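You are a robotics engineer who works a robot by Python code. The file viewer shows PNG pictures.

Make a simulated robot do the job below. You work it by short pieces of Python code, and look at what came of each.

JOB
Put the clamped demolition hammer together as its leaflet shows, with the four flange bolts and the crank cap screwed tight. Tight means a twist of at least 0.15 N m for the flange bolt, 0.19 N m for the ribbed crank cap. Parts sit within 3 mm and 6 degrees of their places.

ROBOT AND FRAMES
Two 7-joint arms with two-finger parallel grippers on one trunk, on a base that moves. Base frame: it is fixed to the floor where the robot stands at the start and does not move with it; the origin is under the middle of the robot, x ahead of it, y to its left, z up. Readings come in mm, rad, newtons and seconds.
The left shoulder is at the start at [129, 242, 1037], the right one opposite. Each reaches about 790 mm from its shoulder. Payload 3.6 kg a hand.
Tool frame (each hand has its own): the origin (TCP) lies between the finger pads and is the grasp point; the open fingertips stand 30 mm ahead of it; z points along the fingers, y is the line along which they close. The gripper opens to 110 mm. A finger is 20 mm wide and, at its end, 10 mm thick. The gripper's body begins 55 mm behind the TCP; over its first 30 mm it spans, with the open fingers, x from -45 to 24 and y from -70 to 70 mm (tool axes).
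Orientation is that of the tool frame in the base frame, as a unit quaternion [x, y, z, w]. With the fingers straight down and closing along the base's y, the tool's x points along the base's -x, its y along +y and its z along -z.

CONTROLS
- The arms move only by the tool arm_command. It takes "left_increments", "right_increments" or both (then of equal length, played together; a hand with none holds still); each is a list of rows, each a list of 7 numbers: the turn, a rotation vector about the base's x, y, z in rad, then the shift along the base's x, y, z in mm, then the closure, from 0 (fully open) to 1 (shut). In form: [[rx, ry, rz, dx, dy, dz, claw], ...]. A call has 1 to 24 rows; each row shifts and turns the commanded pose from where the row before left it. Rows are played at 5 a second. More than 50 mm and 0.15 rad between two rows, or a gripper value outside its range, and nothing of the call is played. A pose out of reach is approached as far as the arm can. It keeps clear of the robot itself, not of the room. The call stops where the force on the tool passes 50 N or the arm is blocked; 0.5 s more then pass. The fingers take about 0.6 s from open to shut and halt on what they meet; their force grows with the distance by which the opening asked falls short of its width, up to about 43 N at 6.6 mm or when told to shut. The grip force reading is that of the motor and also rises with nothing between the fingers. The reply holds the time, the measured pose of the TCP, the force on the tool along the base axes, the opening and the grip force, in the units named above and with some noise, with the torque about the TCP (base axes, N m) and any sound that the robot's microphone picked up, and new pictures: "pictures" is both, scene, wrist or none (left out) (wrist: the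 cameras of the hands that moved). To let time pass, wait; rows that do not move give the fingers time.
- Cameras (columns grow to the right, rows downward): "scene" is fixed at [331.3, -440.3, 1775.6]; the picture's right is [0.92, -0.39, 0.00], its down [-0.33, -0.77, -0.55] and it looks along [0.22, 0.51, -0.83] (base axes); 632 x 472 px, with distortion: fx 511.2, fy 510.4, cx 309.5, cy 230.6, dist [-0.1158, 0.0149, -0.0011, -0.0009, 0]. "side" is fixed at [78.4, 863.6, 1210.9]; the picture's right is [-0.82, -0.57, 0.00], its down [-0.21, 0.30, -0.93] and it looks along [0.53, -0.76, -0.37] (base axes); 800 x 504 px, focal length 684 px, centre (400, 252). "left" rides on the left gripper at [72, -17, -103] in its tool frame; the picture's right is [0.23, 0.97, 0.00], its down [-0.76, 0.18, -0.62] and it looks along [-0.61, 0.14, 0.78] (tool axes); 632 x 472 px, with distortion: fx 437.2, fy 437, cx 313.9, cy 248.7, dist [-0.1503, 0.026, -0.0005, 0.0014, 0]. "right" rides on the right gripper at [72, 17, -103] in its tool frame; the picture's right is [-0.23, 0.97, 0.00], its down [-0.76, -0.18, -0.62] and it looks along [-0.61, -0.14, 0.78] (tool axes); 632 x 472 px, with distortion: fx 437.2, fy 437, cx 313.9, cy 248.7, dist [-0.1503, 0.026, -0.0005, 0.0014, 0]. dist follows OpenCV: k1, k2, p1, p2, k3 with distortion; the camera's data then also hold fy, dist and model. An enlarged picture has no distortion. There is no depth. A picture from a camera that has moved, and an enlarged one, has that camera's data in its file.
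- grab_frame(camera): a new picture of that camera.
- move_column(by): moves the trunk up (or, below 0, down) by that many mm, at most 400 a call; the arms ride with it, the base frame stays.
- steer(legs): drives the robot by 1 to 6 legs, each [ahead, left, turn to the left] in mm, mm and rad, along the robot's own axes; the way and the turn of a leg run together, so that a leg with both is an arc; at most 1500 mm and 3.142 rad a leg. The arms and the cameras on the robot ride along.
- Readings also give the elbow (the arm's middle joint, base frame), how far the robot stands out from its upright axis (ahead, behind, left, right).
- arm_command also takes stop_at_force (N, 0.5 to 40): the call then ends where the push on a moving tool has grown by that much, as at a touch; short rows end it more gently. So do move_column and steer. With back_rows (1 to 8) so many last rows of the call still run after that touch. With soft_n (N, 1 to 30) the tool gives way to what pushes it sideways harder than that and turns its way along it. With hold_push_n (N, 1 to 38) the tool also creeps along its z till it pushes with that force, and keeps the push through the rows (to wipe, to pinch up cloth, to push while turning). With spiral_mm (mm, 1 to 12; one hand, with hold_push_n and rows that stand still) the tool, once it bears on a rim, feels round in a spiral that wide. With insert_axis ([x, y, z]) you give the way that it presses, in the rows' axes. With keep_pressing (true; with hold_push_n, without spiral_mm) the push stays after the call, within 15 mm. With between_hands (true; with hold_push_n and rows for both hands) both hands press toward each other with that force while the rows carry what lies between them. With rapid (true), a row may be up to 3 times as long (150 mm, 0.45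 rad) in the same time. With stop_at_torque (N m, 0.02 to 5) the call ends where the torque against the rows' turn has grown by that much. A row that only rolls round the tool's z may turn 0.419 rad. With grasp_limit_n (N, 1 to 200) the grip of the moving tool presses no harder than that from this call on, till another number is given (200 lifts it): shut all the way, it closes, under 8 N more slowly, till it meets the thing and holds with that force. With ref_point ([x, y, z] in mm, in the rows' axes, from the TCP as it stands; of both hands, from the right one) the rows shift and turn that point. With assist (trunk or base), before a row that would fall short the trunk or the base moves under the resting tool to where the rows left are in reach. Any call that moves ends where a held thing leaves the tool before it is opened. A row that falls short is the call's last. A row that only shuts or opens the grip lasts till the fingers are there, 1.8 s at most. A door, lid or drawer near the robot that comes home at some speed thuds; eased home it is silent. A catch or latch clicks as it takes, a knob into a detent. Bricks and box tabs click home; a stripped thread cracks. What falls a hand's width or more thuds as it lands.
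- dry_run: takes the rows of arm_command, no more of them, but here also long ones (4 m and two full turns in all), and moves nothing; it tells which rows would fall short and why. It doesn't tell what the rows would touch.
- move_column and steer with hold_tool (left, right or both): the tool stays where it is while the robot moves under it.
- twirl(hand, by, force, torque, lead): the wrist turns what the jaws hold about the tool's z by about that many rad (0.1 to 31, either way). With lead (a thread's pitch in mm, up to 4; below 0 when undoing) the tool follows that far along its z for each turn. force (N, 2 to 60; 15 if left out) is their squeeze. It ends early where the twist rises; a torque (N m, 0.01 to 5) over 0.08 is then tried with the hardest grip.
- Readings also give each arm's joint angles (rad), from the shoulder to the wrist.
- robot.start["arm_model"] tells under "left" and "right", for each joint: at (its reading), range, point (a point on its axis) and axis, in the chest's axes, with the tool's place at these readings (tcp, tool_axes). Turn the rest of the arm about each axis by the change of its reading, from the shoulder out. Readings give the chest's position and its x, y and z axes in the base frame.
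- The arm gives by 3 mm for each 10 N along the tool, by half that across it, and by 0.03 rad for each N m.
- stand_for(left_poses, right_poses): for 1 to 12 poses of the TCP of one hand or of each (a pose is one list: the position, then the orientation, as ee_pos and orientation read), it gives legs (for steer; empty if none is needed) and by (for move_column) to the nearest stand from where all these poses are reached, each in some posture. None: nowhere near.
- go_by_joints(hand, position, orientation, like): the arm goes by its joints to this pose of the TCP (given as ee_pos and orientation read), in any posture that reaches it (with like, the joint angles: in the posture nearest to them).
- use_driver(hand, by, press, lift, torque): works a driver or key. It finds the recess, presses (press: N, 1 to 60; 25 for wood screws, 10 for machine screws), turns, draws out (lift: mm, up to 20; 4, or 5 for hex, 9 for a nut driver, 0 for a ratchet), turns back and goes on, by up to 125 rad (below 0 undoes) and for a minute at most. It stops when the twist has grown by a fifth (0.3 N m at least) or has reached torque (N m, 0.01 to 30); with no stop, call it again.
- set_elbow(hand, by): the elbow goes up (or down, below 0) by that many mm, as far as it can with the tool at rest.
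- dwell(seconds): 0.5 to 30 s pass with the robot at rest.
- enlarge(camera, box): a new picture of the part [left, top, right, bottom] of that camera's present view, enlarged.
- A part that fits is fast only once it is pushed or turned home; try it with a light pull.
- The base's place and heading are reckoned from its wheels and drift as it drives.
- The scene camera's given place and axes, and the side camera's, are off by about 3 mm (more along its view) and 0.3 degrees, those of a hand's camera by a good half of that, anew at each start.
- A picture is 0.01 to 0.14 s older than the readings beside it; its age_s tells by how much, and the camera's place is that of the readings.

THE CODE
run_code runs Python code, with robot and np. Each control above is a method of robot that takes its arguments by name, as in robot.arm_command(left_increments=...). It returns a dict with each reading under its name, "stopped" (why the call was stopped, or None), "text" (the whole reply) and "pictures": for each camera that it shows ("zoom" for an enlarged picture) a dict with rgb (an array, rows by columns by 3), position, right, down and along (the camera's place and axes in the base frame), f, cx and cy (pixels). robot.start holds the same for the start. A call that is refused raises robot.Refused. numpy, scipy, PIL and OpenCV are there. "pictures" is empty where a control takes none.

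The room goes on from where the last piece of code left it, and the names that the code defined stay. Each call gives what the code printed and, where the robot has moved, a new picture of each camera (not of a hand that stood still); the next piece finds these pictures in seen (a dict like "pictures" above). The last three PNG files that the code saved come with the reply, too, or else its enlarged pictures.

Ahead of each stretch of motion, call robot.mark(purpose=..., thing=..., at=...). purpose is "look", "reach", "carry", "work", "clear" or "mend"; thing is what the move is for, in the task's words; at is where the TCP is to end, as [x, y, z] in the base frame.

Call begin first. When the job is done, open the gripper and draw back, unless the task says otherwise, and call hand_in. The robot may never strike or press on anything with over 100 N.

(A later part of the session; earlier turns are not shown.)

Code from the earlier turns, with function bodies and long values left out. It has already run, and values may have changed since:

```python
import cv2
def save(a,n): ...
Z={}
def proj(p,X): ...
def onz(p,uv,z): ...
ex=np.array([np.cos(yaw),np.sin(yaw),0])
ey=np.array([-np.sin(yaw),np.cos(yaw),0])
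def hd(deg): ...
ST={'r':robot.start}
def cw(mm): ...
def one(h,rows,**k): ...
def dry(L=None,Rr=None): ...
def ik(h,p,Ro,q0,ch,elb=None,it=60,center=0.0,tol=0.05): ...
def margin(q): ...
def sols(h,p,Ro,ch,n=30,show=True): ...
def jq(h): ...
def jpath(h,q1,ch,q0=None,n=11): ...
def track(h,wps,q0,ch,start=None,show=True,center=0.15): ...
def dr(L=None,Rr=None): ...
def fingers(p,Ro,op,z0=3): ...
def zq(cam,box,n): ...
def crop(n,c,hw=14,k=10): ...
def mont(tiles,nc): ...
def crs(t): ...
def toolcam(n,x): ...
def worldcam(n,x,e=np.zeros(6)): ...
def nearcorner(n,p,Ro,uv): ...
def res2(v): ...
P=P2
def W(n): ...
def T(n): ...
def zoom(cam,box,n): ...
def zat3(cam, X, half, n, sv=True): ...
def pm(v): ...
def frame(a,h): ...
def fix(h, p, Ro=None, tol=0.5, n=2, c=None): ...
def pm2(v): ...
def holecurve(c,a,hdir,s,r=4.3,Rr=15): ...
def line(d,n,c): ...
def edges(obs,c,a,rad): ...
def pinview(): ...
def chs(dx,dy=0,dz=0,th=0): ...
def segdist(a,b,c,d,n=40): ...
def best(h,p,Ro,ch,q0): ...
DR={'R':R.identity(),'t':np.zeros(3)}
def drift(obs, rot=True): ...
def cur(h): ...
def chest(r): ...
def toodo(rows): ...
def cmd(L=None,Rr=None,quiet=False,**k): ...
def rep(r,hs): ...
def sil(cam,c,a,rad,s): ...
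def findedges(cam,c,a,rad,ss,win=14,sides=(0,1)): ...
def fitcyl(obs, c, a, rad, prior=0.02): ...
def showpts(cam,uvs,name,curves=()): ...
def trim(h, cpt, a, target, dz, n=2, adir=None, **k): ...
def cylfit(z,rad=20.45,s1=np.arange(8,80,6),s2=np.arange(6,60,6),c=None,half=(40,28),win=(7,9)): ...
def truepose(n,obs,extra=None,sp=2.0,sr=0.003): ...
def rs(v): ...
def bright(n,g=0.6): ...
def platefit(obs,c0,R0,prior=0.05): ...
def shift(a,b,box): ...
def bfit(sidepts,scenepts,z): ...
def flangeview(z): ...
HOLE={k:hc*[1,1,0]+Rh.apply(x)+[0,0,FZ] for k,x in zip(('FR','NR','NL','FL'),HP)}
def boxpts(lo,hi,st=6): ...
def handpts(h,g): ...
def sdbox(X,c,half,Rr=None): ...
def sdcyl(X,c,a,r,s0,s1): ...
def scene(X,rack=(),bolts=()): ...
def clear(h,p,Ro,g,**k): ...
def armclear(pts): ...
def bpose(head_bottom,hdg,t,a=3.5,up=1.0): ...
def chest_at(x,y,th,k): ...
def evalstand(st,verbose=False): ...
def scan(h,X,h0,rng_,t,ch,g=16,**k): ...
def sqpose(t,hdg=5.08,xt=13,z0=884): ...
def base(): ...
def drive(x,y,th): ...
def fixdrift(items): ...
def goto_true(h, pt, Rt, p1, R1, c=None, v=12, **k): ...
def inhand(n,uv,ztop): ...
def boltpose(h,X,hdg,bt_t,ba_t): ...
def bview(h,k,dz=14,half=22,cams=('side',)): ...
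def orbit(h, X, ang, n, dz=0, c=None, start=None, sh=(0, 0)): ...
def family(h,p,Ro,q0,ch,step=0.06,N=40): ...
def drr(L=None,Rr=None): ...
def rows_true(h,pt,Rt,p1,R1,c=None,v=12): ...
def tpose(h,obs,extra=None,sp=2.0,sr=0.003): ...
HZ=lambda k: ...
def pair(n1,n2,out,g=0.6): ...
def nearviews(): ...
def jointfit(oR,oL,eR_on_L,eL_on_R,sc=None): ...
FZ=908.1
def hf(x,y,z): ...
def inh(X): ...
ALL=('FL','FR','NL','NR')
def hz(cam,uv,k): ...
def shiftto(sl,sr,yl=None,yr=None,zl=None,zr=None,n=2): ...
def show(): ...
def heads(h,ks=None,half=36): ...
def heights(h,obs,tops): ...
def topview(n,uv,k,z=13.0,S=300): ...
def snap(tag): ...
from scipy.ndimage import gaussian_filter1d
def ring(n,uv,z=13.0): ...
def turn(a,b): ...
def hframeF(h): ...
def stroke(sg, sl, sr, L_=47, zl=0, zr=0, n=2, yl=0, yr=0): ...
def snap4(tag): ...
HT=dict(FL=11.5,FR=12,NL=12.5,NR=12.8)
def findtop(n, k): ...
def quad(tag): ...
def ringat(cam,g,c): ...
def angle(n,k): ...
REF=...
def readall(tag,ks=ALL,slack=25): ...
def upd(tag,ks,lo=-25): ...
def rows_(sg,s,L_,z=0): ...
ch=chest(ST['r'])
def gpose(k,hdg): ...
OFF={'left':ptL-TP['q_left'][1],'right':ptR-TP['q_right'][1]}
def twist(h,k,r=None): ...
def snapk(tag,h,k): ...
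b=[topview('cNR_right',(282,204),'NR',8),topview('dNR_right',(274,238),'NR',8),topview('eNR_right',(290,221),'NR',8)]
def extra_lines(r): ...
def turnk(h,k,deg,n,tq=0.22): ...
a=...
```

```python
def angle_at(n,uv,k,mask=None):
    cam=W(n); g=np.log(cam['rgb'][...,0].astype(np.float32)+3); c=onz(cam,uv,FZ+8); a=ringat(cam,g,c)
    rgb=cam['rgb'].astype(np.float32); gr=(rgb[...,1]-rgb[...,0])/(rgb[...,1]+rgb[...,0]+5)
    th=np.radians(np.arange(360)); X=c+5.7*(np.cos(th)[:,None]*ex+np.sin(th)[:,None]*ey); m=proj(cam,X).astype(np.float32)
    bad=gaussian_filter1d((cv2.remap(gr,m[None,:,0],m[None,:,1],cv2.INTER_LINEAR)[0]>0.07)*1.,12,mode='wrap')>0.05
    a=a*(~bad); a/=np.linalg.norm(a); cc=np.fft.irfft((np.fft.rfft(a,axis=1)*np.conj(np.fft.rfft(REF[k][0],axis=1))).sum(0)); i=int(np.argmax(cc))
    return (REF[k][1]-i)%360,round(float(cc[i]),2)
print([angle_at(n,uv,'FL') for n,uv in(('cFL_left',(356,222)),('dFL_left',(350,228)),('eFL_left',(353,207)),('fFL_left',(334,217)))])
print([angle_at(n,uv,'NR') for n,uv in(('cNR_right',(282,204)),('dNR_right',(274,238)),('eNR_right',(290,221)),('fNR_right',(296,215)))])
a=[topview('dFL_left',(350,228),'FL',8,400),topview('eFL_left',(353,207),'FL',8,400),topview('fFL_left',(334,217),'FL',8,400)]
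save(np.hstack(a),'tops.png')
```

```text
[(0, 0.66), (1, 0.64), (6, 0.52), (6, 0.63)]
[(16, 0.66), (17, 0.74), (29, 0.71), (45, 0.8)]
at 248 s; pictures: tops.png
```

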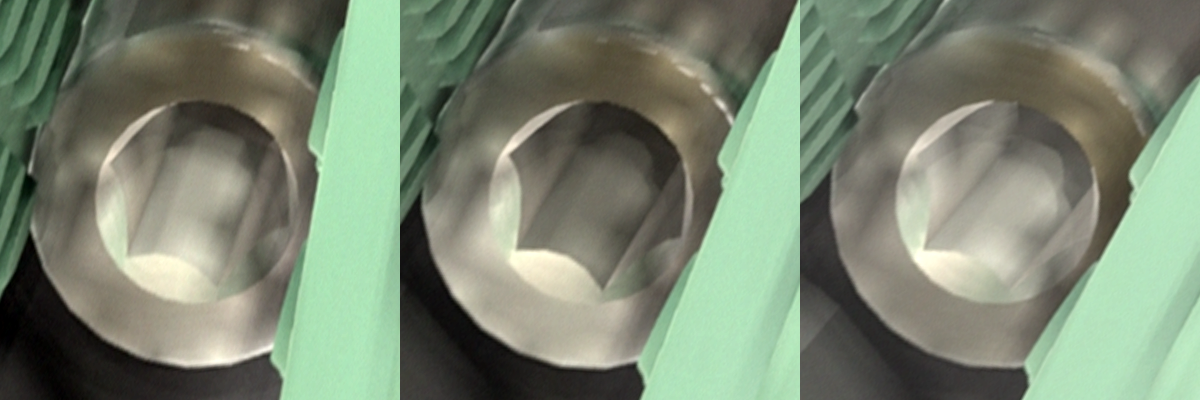

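```python
def heading(h): z=cur(h)[1].apply([0,0,1]); return np.degrees(np.arctan2(z[1],z[0]))
def back(h,k,to,n=4):
    return [[0]*6+[cw(18)]]+orbit(h,HOLE[k]-OFF[h],np.radians(to-heading(h)),n,c=cw(18))
print(heading('left'),heading('right'),ST['r']['left_opening'],ST['r']['right_opening'])
r=cmd(L=back('left','FL',-94),Rr=back('right','NR',85))
zat3('left',hf(20,20,4),125,'q_left'); bright('q_left',0.6)
zat3('right',hf(-10,-20,4),125,'q_right'); bright('q_right',0.6)
```

```text
-115.36055715549672 55.09925027231646 12.0 11.5
left pos [611.7   3.3 923.3] z [-0.062 -0.989 -0.135] x [-0.002 -0.135  0.991] F [0.8, 0.2, 0.2] T [-0.01, -0.01, 0.0] open 18.3 grip 0.1 j [ 2.09  0.18 -2.21  1.32 -2.12 -0.84  1.17] elb [ 454.  387. 1081.]
right pos [ 548.  -115.3  923.4] z [ 0.081  0.987 -0.141] x [0.015 0.14  0.99 ] F [-0.3, 0.3, 0.2] T [0.02, 0.02, 0.01] open 17.9 grip 0.0 j [ 0.85  1.02 -0.44  1.74 -1.09  1.36 -1.64] elb [ 262. -387.  897.]
  t 249.2 stopped: None ["left joints allow a turn about the tool's z of: [4.538, -1.92]", "right joints allow a turn about the tool's z of: [4.887, -1.396]"]
at 249 s; pictures: scene, right, left, side, q_left.png, q_right.png
```

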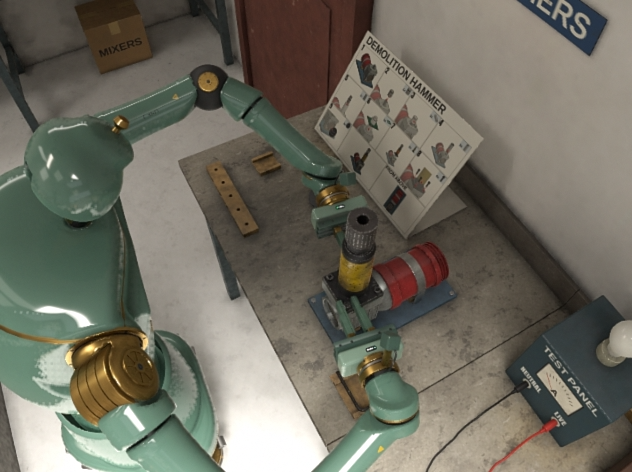

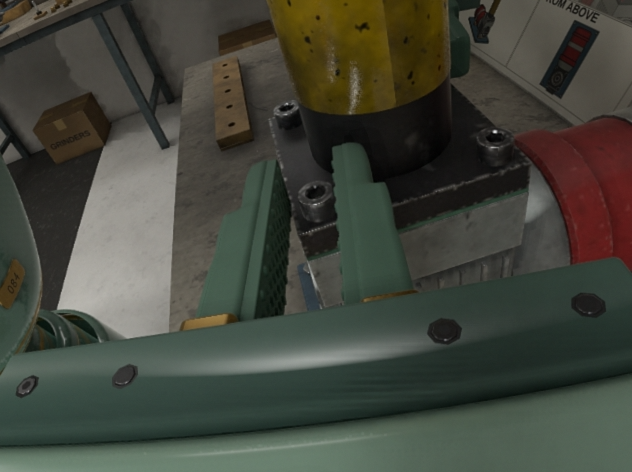

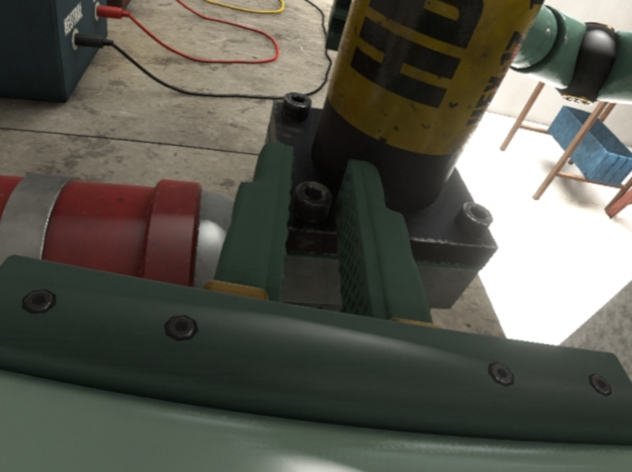

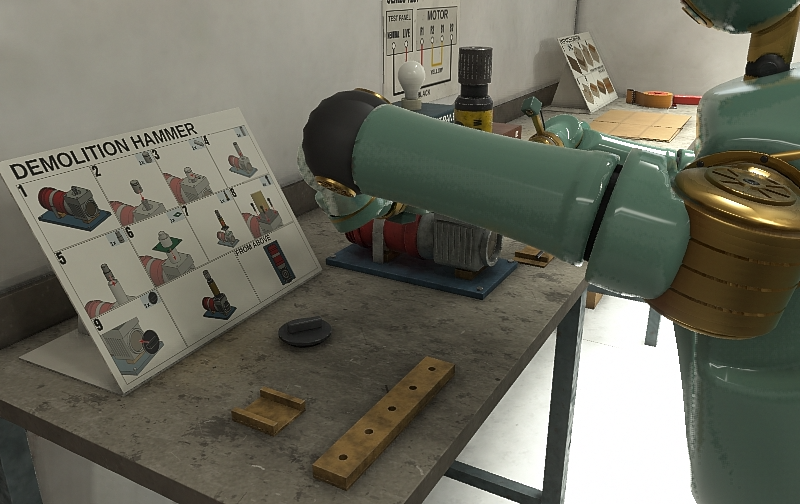

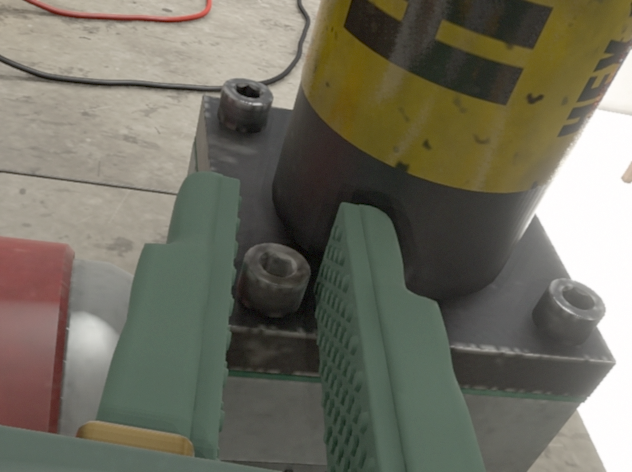

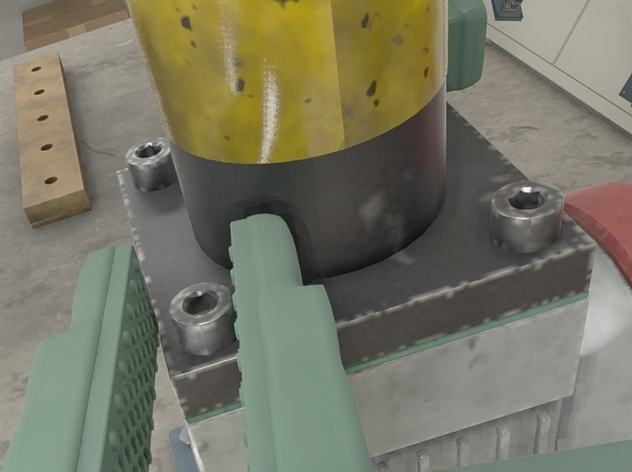

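```python
r=cmd(L=[[0]*6+[1.0]],Rr=[[0]*6+[1.0]]); print(twist('left','FL'),twist('right','NR'))
r=turnk('left','FL',22,3,tq=0.25); print(r['left_opening'])
r=turnk('right','NR',30,4,tq=0.25); print(r['right_opening'])
pair('fFL_left','fNR_right','pr_left')
```

```text
left pos [611.2   3.3 923.2] z [-0.064 -0.989 -0.135] x [-0.002 -0.135  0.991] F [-3.0, 1.5, 1.0] T [0.0, 0.01, -0.04] open 11.4 grip 42.6 j [ 2.09  0.17 -2.21  1.31 -2.12 -0.84  1.17] elb [ 454.  387. 1081.]
right pos [ 548.9 -114.1  921.9] z [ 0.085  0.987 -0.139] x [0.014 0.138 0.99 ] F [1.9, -0.9, -0.1] T [0.03, -0.04, -0.06] open 11.6 grip 43.0 j [ 0.85  1.02 -0.44  1.74 -1.09  1.36 -1.64] elb [ 262. -387.  897.]
  t 249.8 stopped: None ["left joints allow a turn about the tool's z of: [4.538, -1.92]", "right joints allow a turn about the tool's z of: [4.887, -1.396]"]
twist 0.037 (about TCP -0.04) F [-3.   1.5  1. ] twist -0.016 (about TCP -0.06) F [ 1.9 -0.9 -0.1]
left FL hand turned 22.3 twist 0.063 (about TCP -0.08) F [-4.7  2.4 -0.6] None []
   head angle (11, 0.56)
12.0
right NR hand turned 29.8 twist -0.054 (about TCP -0.13) F [5.1 1.7 2.9] None []
   head angle (169, 0.4)
11.6
at 252 s; pictures: scene, right, left, side, pr_left.png
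```

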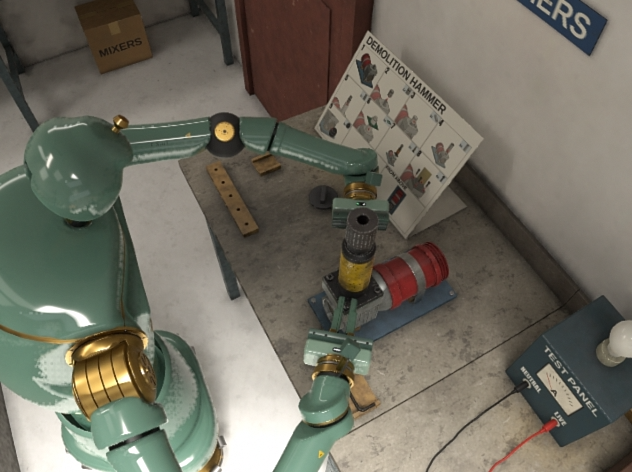

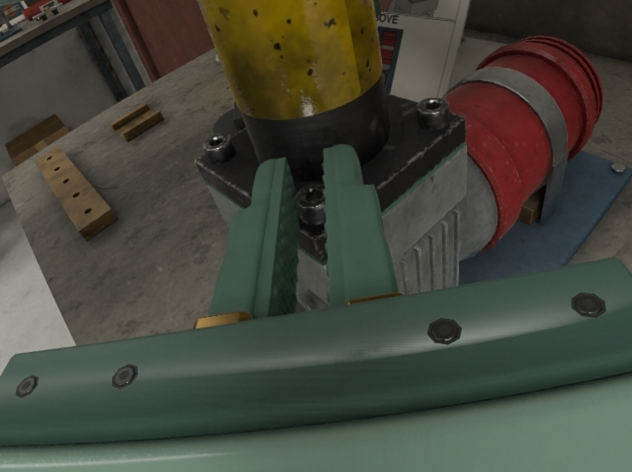

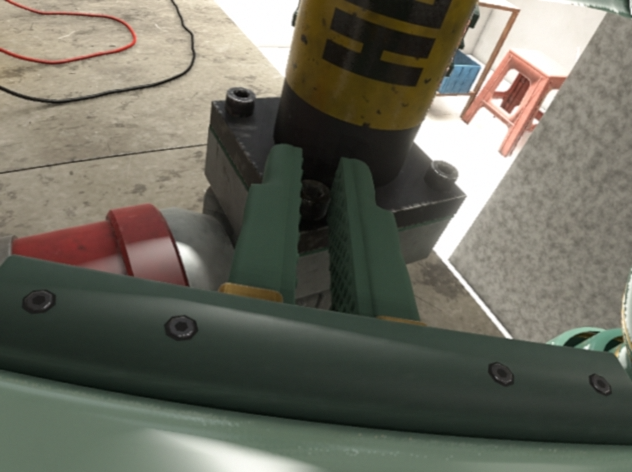

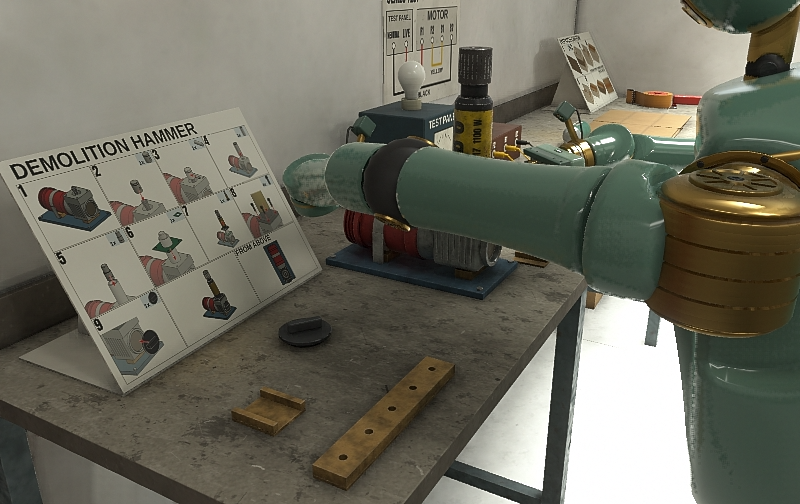

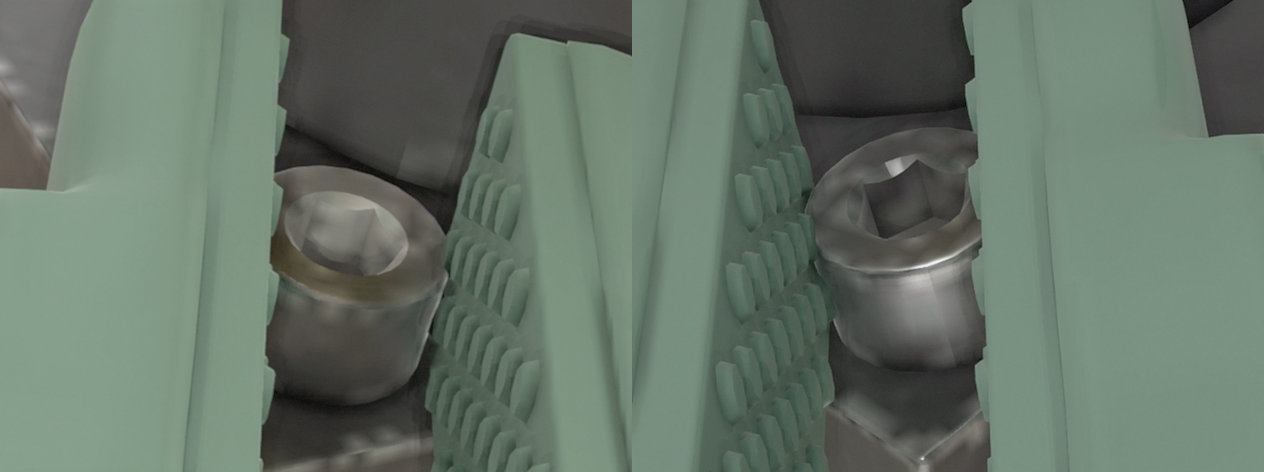

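```python
print('FL open',angle_at('q_left',(277,265),'FL'),'now',angle_at('fFL_left',(346,233),'FL'))
print('NR open',angle_at('q_right',(200,302),'NR'),'now',angle_at('fNR_right',(276,197),'NR'))
a=[topview('eFL_left',(353,207),'FL',8,400),topview('q_left',(277,265),'FL',8,400),topview('fFL_left',(346,233),'FL',8,400)]
b=[topview('eNR_right',(290,221),'NR',8,400),topview('q_right',(200,302),'NR',8,400),topview('fNR_right',(276,197),'NR',8,400)]
save(np.vstack([np.hstack(a),np.hstack(b)]),'tops.png')
print(r['text'])
```

```text
FL open (7, 0.65) now (10, 0.66)
NR open (44, 0.94) now (64, 0.8)
t: 252.0
left_ee_pos: [623.3, 1.9, 922.7]
left_orientation: [-0.405, 0.638, -0.347, -0.556]
left_wrist_force: [-5.3, 2.4, -0.8]
left_ft_torque: [0.11, 0.01, -0.14]
left_opening: 12.0
left_finger_force: 42.8
left_joint angles: [1.901, -0.105, -2.189, 0.569, -2.178, -1.689, 1.805]
left_elbow: [455.9, 300.5, 1022.0]
right_ee_pos: [540.4, -110.9, 924.9]
right_orientation: [0.666, 0.353, 0.582, -0.306]
right_wrist_force: [5.1, 1.7, 2.9]
right_ft_torque: [0.04, -0.08, -0.13]
right_opening: 11.6
right_finger_force: 42.5
right_joint angles: [0.401, 1.264, -0.22, 2.196, -1.049, 0.428, -1.073]
right_elbow: [191.2, -423.6, 935.4]
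right joints allow a turn about the tool's z of: [4.887, -2.094]
trunk travel left (down, up): [-153.0, 610.0]
robot x, y, heading: [17.5, 112.8, 0.004]
stands out: [740.0, 310.0, 302.0, 612.0]
chest position: [129.6, 113.1, 1040.0]
chest axes: [[0.951, 0.007, -0.3091], [-0.0076, 1.0, -0.0007], [0.3091, 0.003, 0.951]]
at 252 s; pictures: tops.png
```

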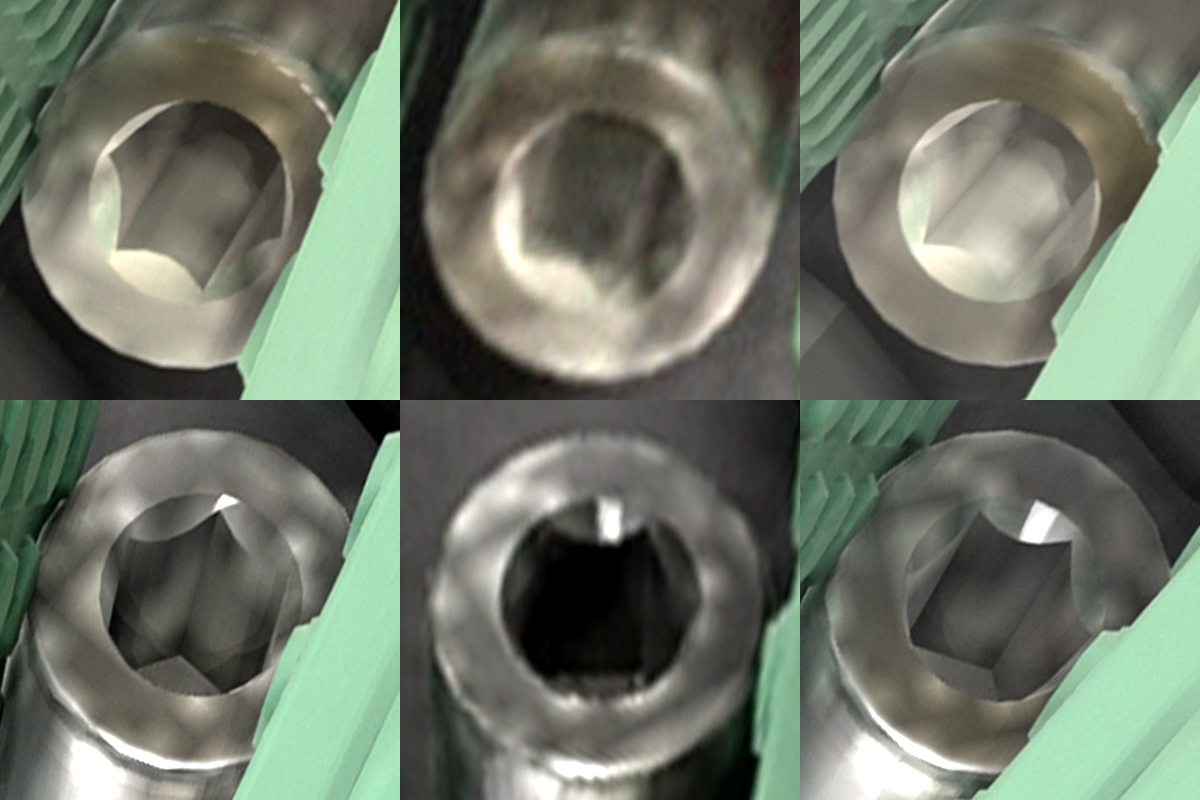

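```python
for i in range(3):
    r=robot.dwell(seconds=0.7); ST['r']=r
    for h,k in(('left','FL'),('right','NR')):
        Ro=cur(h)[1]; print(r['t'],h,'F tool',Ro.inv().apply(DR['R'].apply(r[h+'_wrist_force'])).round(1),twist(h,k))
```

```text
252.7 left F tool [-0.6  5.7 -1.3] twist 0.033 (about TCP -0.12) F [-4.5  3.7 -0.4]
252.7 right F tool [2.8 3.8 5.4] twist 0.021 (about TCP -0.07) F [6.4 2.5 2. ]
253.4 left F tool [-0.9  5.8 -1.6] twist 0.037 (about TCP -0.12) F [-4.5  4.  -0.6]
253.4 right F tool [2.6 3.6 5.8] twist 0.016 (about TCP -0.07) F [6.4 2.9 1.8]
254.1 left F tool [-0.4  5.4 -0. ] twist 0.025 (about TCP -0.12) F [-4.8  2.4 -0.4]
254.1 right F tool [3.4 3.1 6.9] twist -0.073 (about TCP -0.15) F [6.7 4.2 2.4]
at 254 s; pictures: scene, side
```

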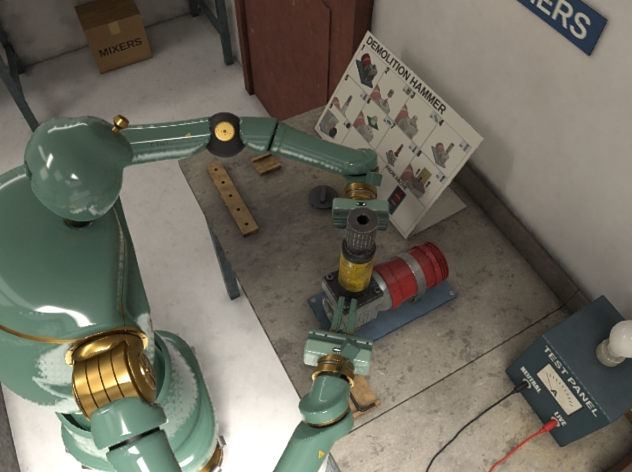

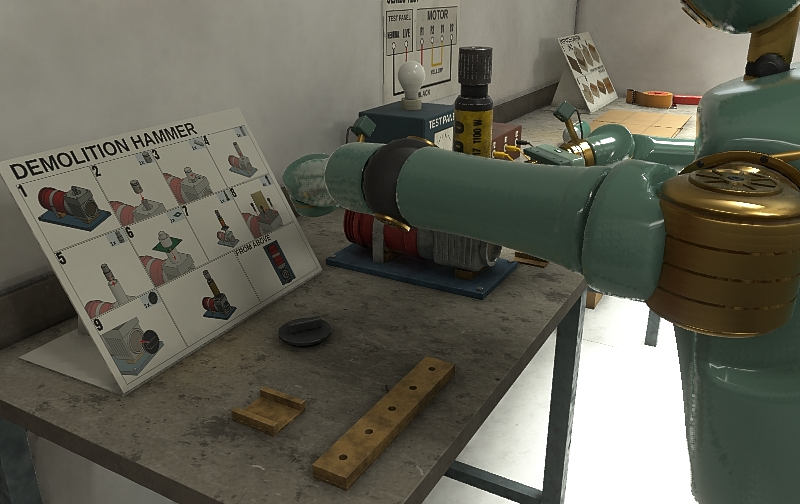

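```python
print(twist('right','NR'))
r=turnk('right','NR',12,2,tq=0.17); print(r['right_opening'],jq('right'))
save(Z['fNR_right']['rgb'],'pr_left.png')
```

```text
twist -0.073 (about TCP -0.15) F [6.7 4.2 2.4]
right NR hand turned 11.9 twist -0.034 (about TCP -0.06) F [3.2 1.8 1.7] None []
   head angle (65, 0.56)
11.5 [ 0.253  1.159 -0.07   2.353 -2.026  0.391 -0.133]
at 255 s; pictures: scene, right, side, pr_left.png
```

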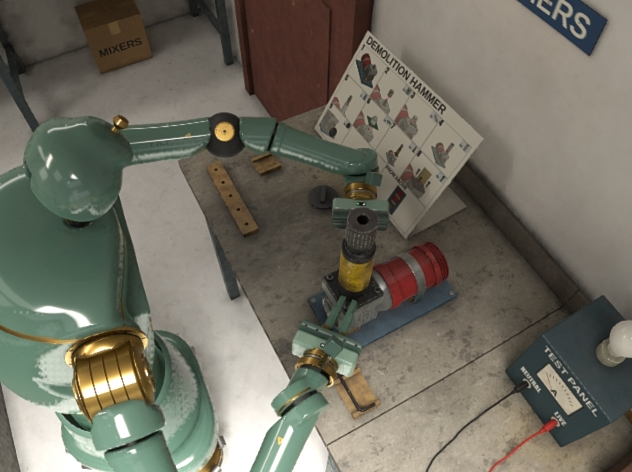

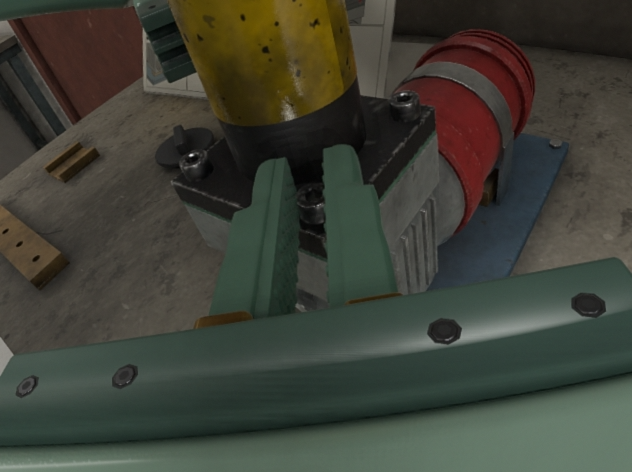

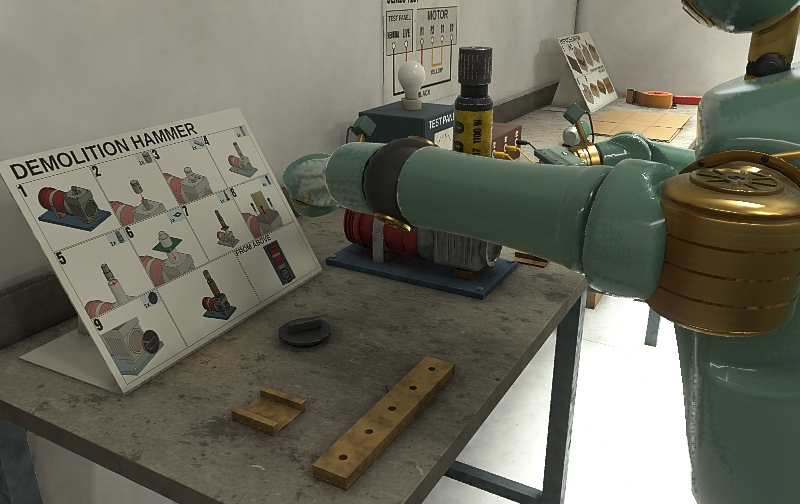

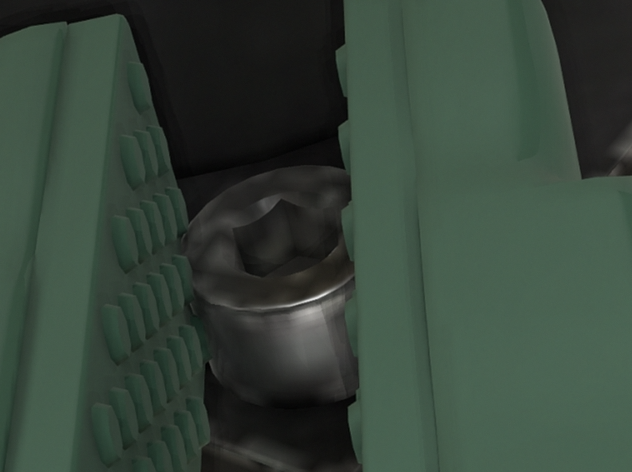

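```python
print(drr(None,orbit('right',HOLE['NR']-OFF['right'],-np.radians(10),5))[:200])
print(twist('right','NR'))
r=turnk('right','NR',9,6,tq=0.10); print(r['right_opening'],jq('right'),r['t'])
```

```text
every row is in reach
twist -0.034 (about TCP -0.06) F [3.2 1.8 1.7]
right NR hand turned 9.2 twist 0.066 (about TCP 0.03) F [ 3.6  1.1 -0.1] None []
   head angle (66, 0.48)
11.6 [ 0.229  0.923  0.005  2.461 -2.525  0.689  0.07 ] 256.8
at 257 s; pictures: scene, right, side, 629_zoom.png
```

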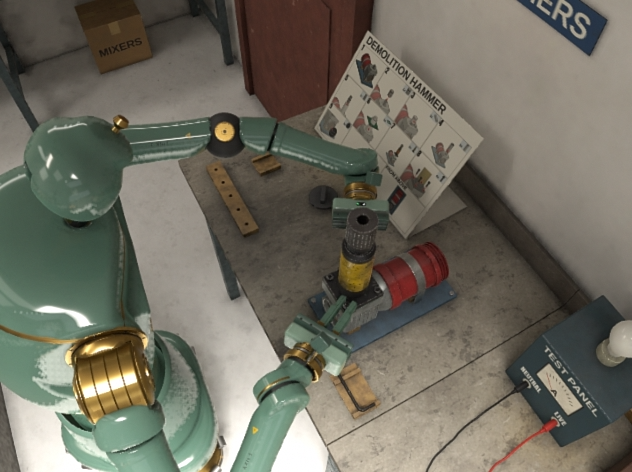

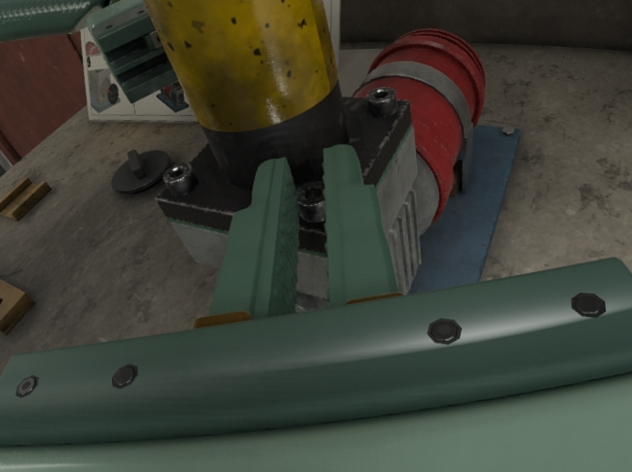

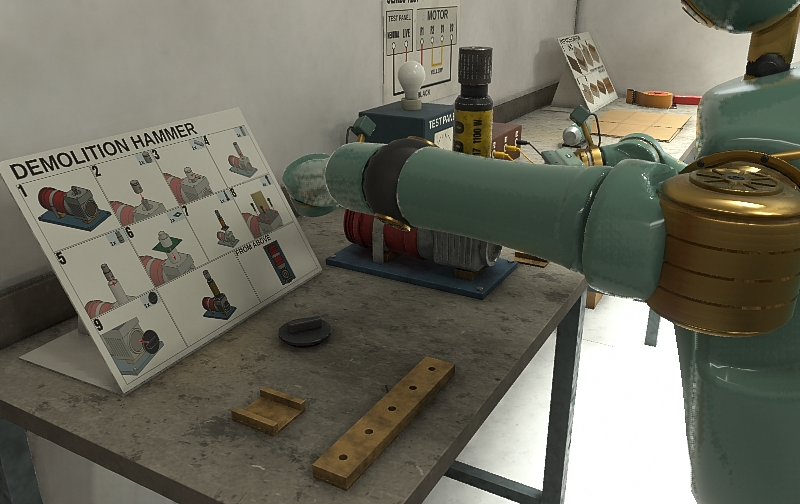

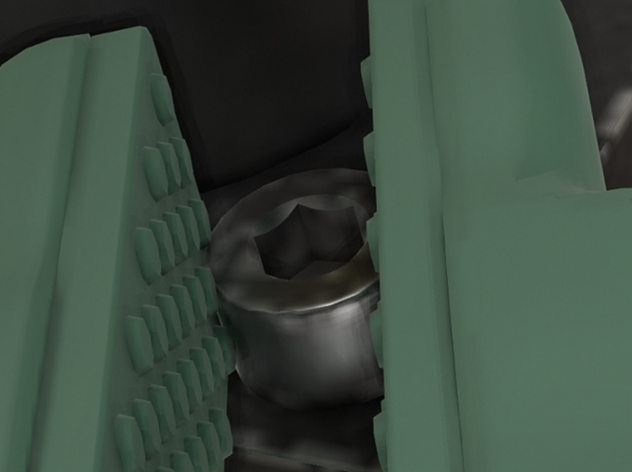

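```python
def ftool(h): return cur(h)[1].inv().apply(DR['R'].apply(ST['r'][h+'_wrist_force'])).round(1)
robot.mark(purpose='look',thing='check the hold on the near-right flange bolt',at=[float(x) for x in cur('right')[0]])
p0=cur('right')[0]; hh_=heading('right'); print(hh_,ftool('right'))
snapk('g','right','NR')
r=one('right',line(7*hd(hh_),3,1.0),quiet=True); print(cur('right')[0]-p0,ftool('right'),twist('right','NR'),r['right_opening'])
r=robot.dwell(seconds=0.6); ST['r']=r; print(cur('right')[0]-p0,ftool('right'),twist('right','NR'))
snapk('f','right','NR'); pair('gNR_right','fNR_right','pr_left')
```

```text
34.04004816433955 [0.4 1.1 3.6]
[ 0.1   -0.001  0.2  ] [ -2.    2.1 -14.2] twist 0.034 (about TCP 0.02) F [-10.7  -9.7   0.2] 11.6
[0.101 0.099 0.2  ] [ -1.8   1.5 -15.4] twist -0.002 (about TCP 0.00) F [-12.   -9.9   0.5]
at 258 s; pictures: scene, side, pr_left.png
```

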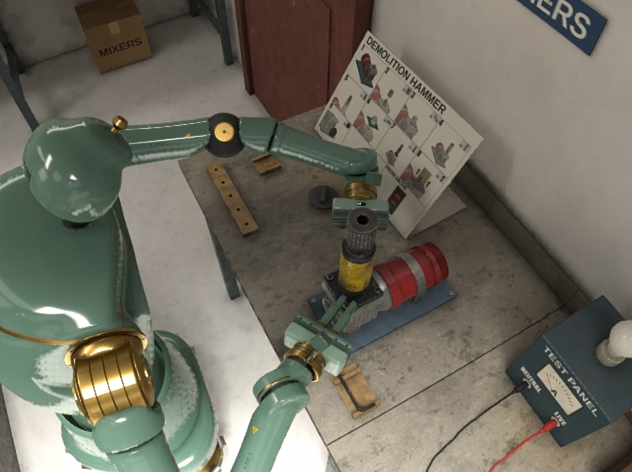

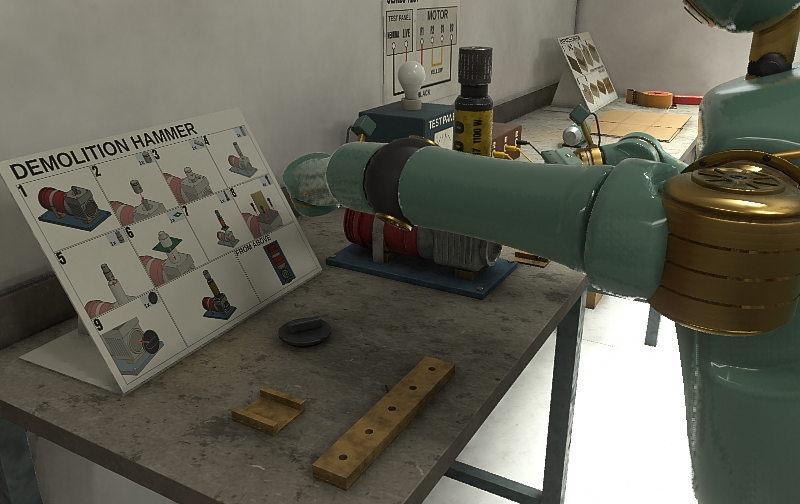

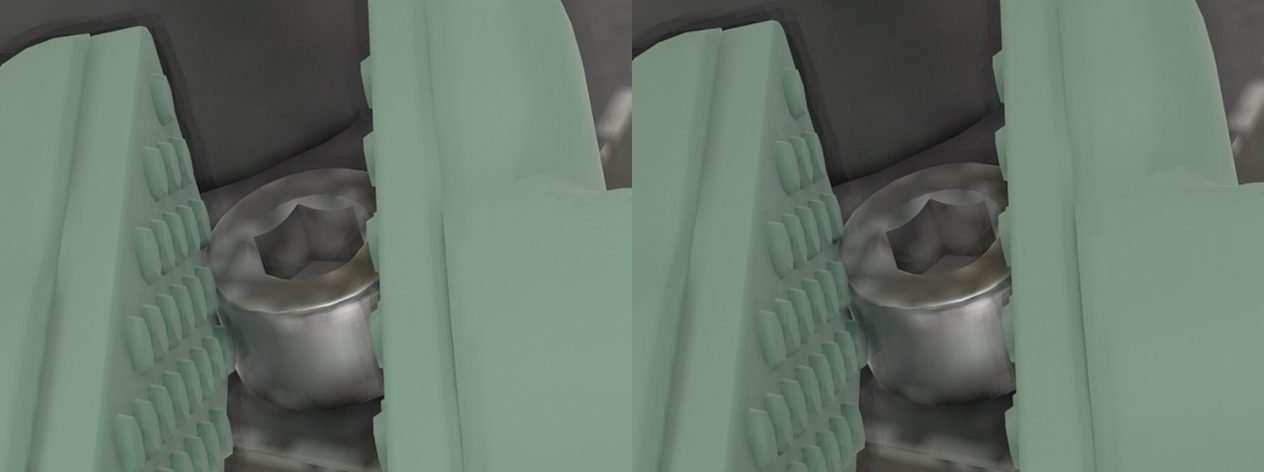

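```python
r=one('right',line(6.5*hd(hh_),3,1.0),quiet=True); print(cur('right')[0]-p0,ftool('right'),twist('right','NR'),r['right_opening'])
r=robot.dwell(seconds=0.5); ST['r']=r; print(cur('right')[0]-p0,ftool('right'),twist('right','NR'))
snapk('f','right','NR'); pair('gNR_right','fNR_right','pr_left')
```

```text
[ 4.74   4.458 -0.5  ] [ -3.2   1.9 -21.3] twist 0.024 (about TCP 0.02) F [-16.7 -13.7   0.1] 11.7
[ 4.741  4.558 -0.5  ] [ -4.    1.2 -20.5] twist 0.023 (about TCP 0.03) F [-16.6 -12.7  -0.9]
at 260 s; pictures: scene, right, side, pr_left.png
```

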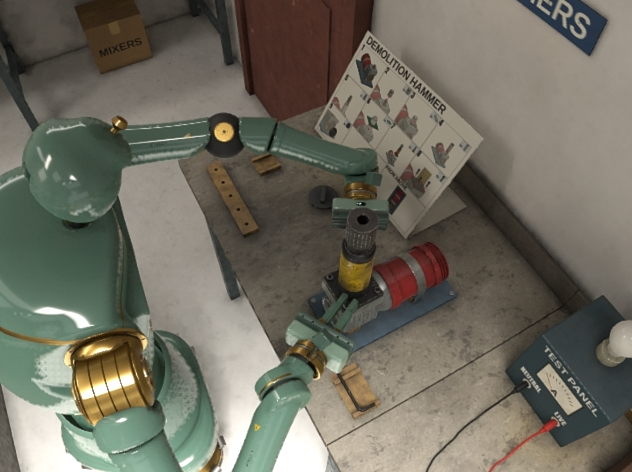

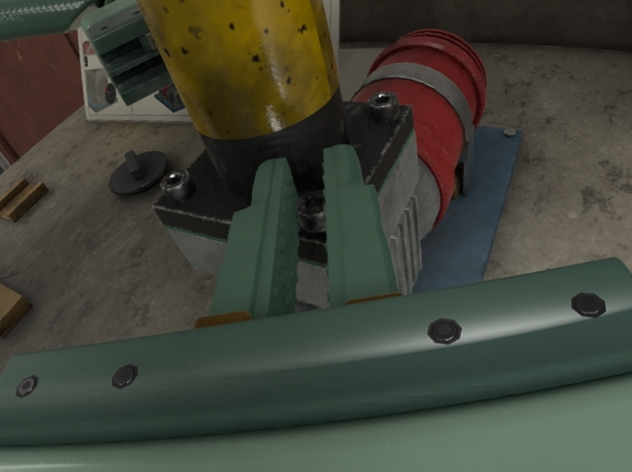

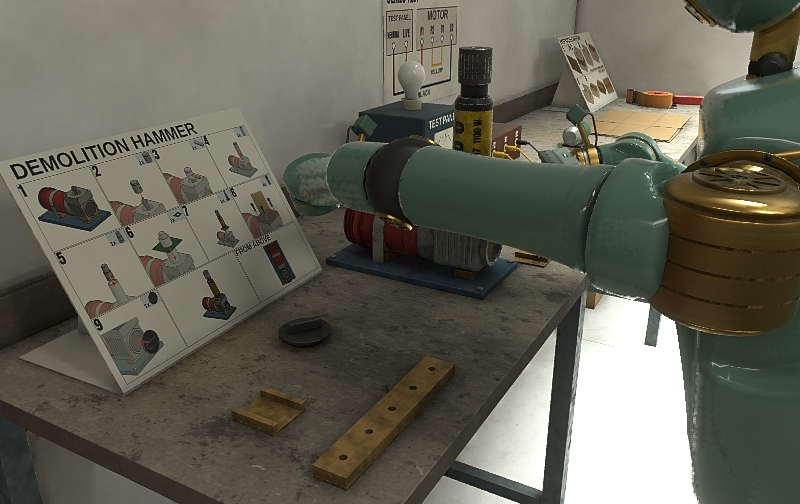

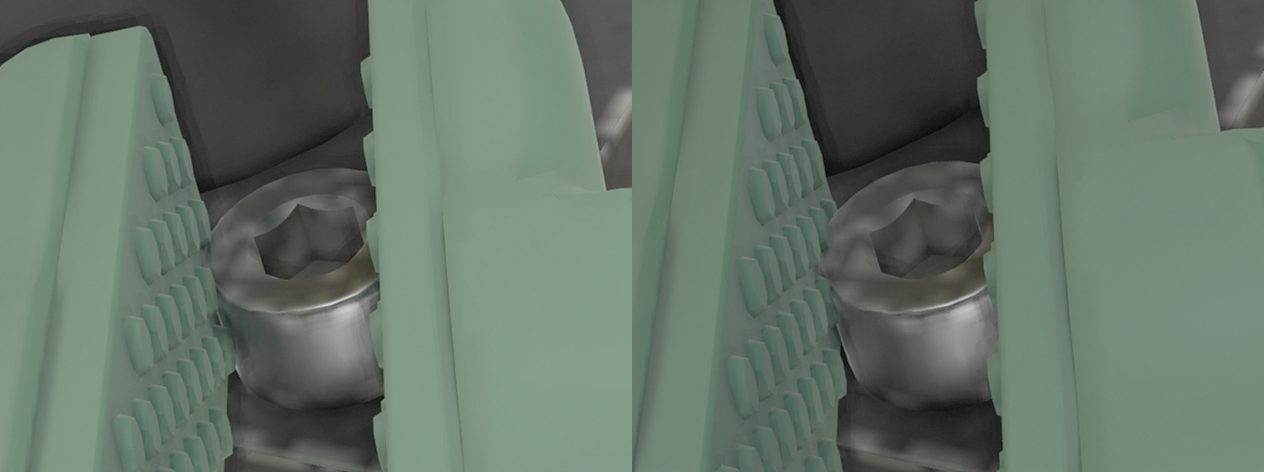

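```python
robot.mark(purpose='clear',thing='near-right flange bolt',at=[float(x) for x in cur('right')[0]-6*hd(hh_)])
r=one('right',line(-7.5*hd(hh_),2,1.0),quiet=True); print(cur('right')[0]-p0,ftool('right'))
zat3('scene',[510,-210,775],34,'k_scene'); bright('k_scene',0.7)
zat3('side',[510,-210,775],24,'k_side'); bright('k_side',0.7)
print([k for k in P.keys()])
zoom('scene',[380,100,490,215],'l_scene')
```

```text
[ 4.741  4.558 -0.6  ] [-0.3 -0.2 -3.1]
['NL', 'NR', 'FL', 'FR', 'eye', 'cNL', 'cNR', 'cFL', 'cFR', 'piston_top', 'pin_top', 'b1', 'b2', 'b3', 'b4', 'g1', 'g2', 'g3', 'g4', 'rack1', 'cyl_top', 'bar_top', 'key6', 'key_tip', 'key_short', 'bh1', 'bh2', 'kb1']
at 260 s; pictures: scene, side, k_scene.png, k_side.png, l_scene.png
```

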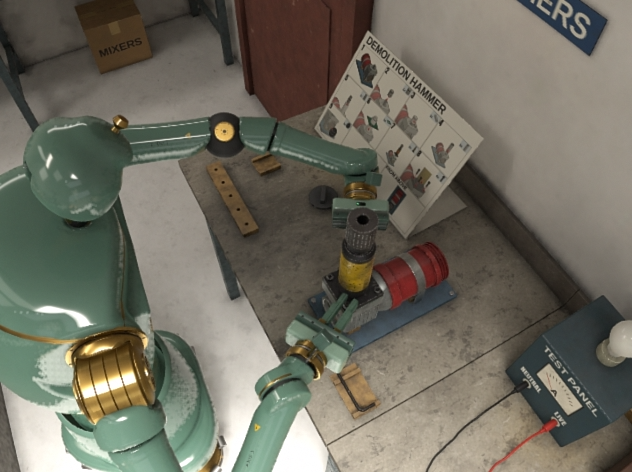

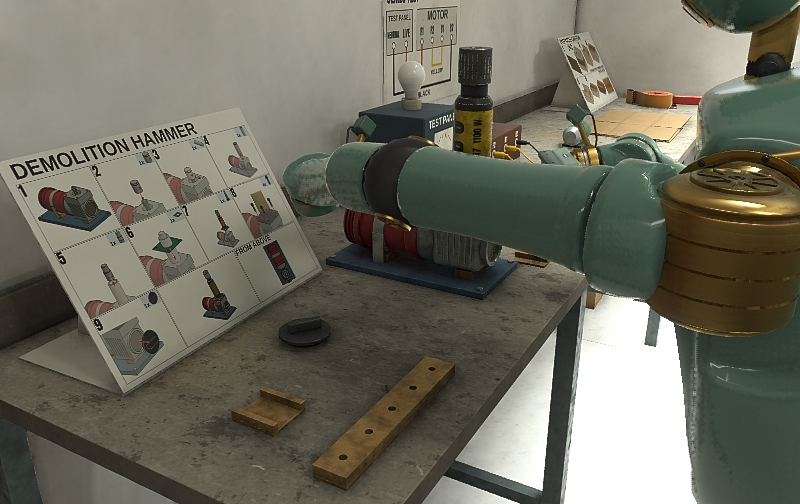

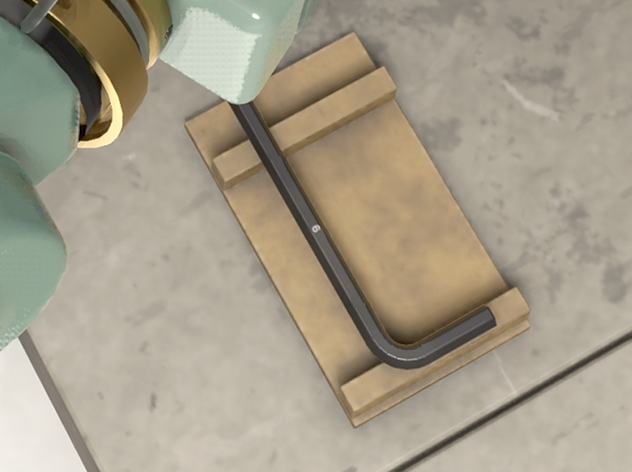

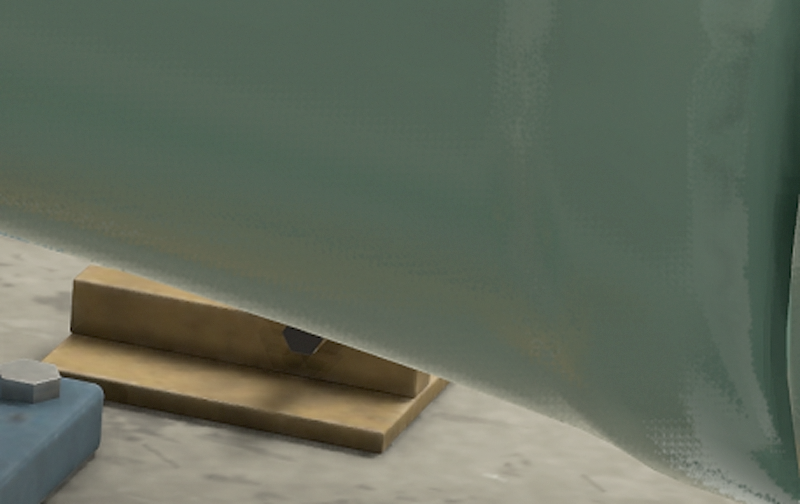

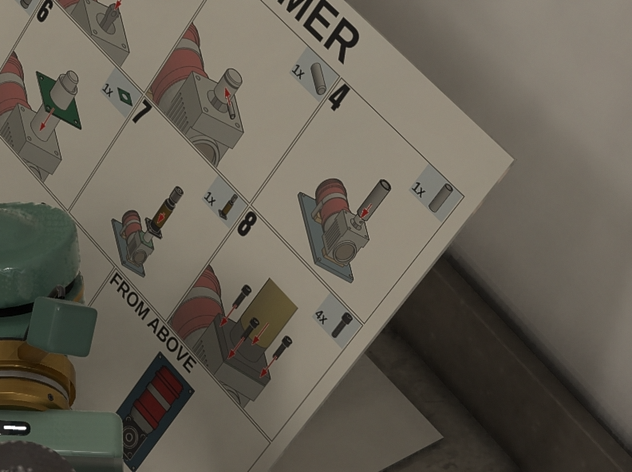

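```python
for k in('key6','key_tip','key_short','kb1'): print(k,P[k])
cs=W('k_scene')
for nm,uv,z in(('six',(316,228),780),('short end',(492,317),777),('short mid',(440,344),777),('long a',(250,112),777),('long b',(362,315),777),('rail1 L',(213,161),774),('rail1 R',(384,67),774),('rail1 Lb',(225,180),774),('rail2 L',(341,388),774),('rail2 Rb',(529,307),774),('plate NL',(185,124),764),('plate FL',(354,33),764),('plate NR',(356,421),764)):
    print(nm,onz(cs,uv,z).round(1))
a=[topview('cFL_left',(356,222),'FL',8,400),topview('cNL_left',(348,217),'NL',8,400),topview('cFR_right',(283,205),'FR',8,400)]
b=[topview('fFL_left',(346,233),'FL',8,400),topview('gNR_right',(307,240),'NR',8,400),topview('fNR_right',(294,236),'NR',8,400)]
save(np.vstack([np.hstack(a),np.hstack(b)]),'tops.png')
```

```text
key6 [ 510.82  -208.609  779.769]
key_tip [ 506.65  -161.715  776.885]
key_short [ 547.331 -250.607  775.958]
kb1 [ 491.024 -160.902  762.778]
six [ 510.8 -208.4  780. ]
short end [ 546.9 -250.5  777. ]
short mid [ 529.8 -251.4  777. ]
long a [ 508.1 -169.1  777. ]
long b [ 512.8 -235.3  777. ]
rail1 L [ 492.3 -177.3  774. ]
rail1 R [ 551.4 -171.7  774. ]
rail1 Lb [ 493.3 -183.8  774. ]
rail2 L [ 498.9 -250.6  774. ]
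rail2 Rb [ 558.7 -251.6  774. ]
plate NL [ 490.9 -161.2  764. ]
plate FL [ 549.9 -156.   764. ]
plate NR [ 500.6 -258.7  764. ]
at 260 s; pictures: tops.png
```

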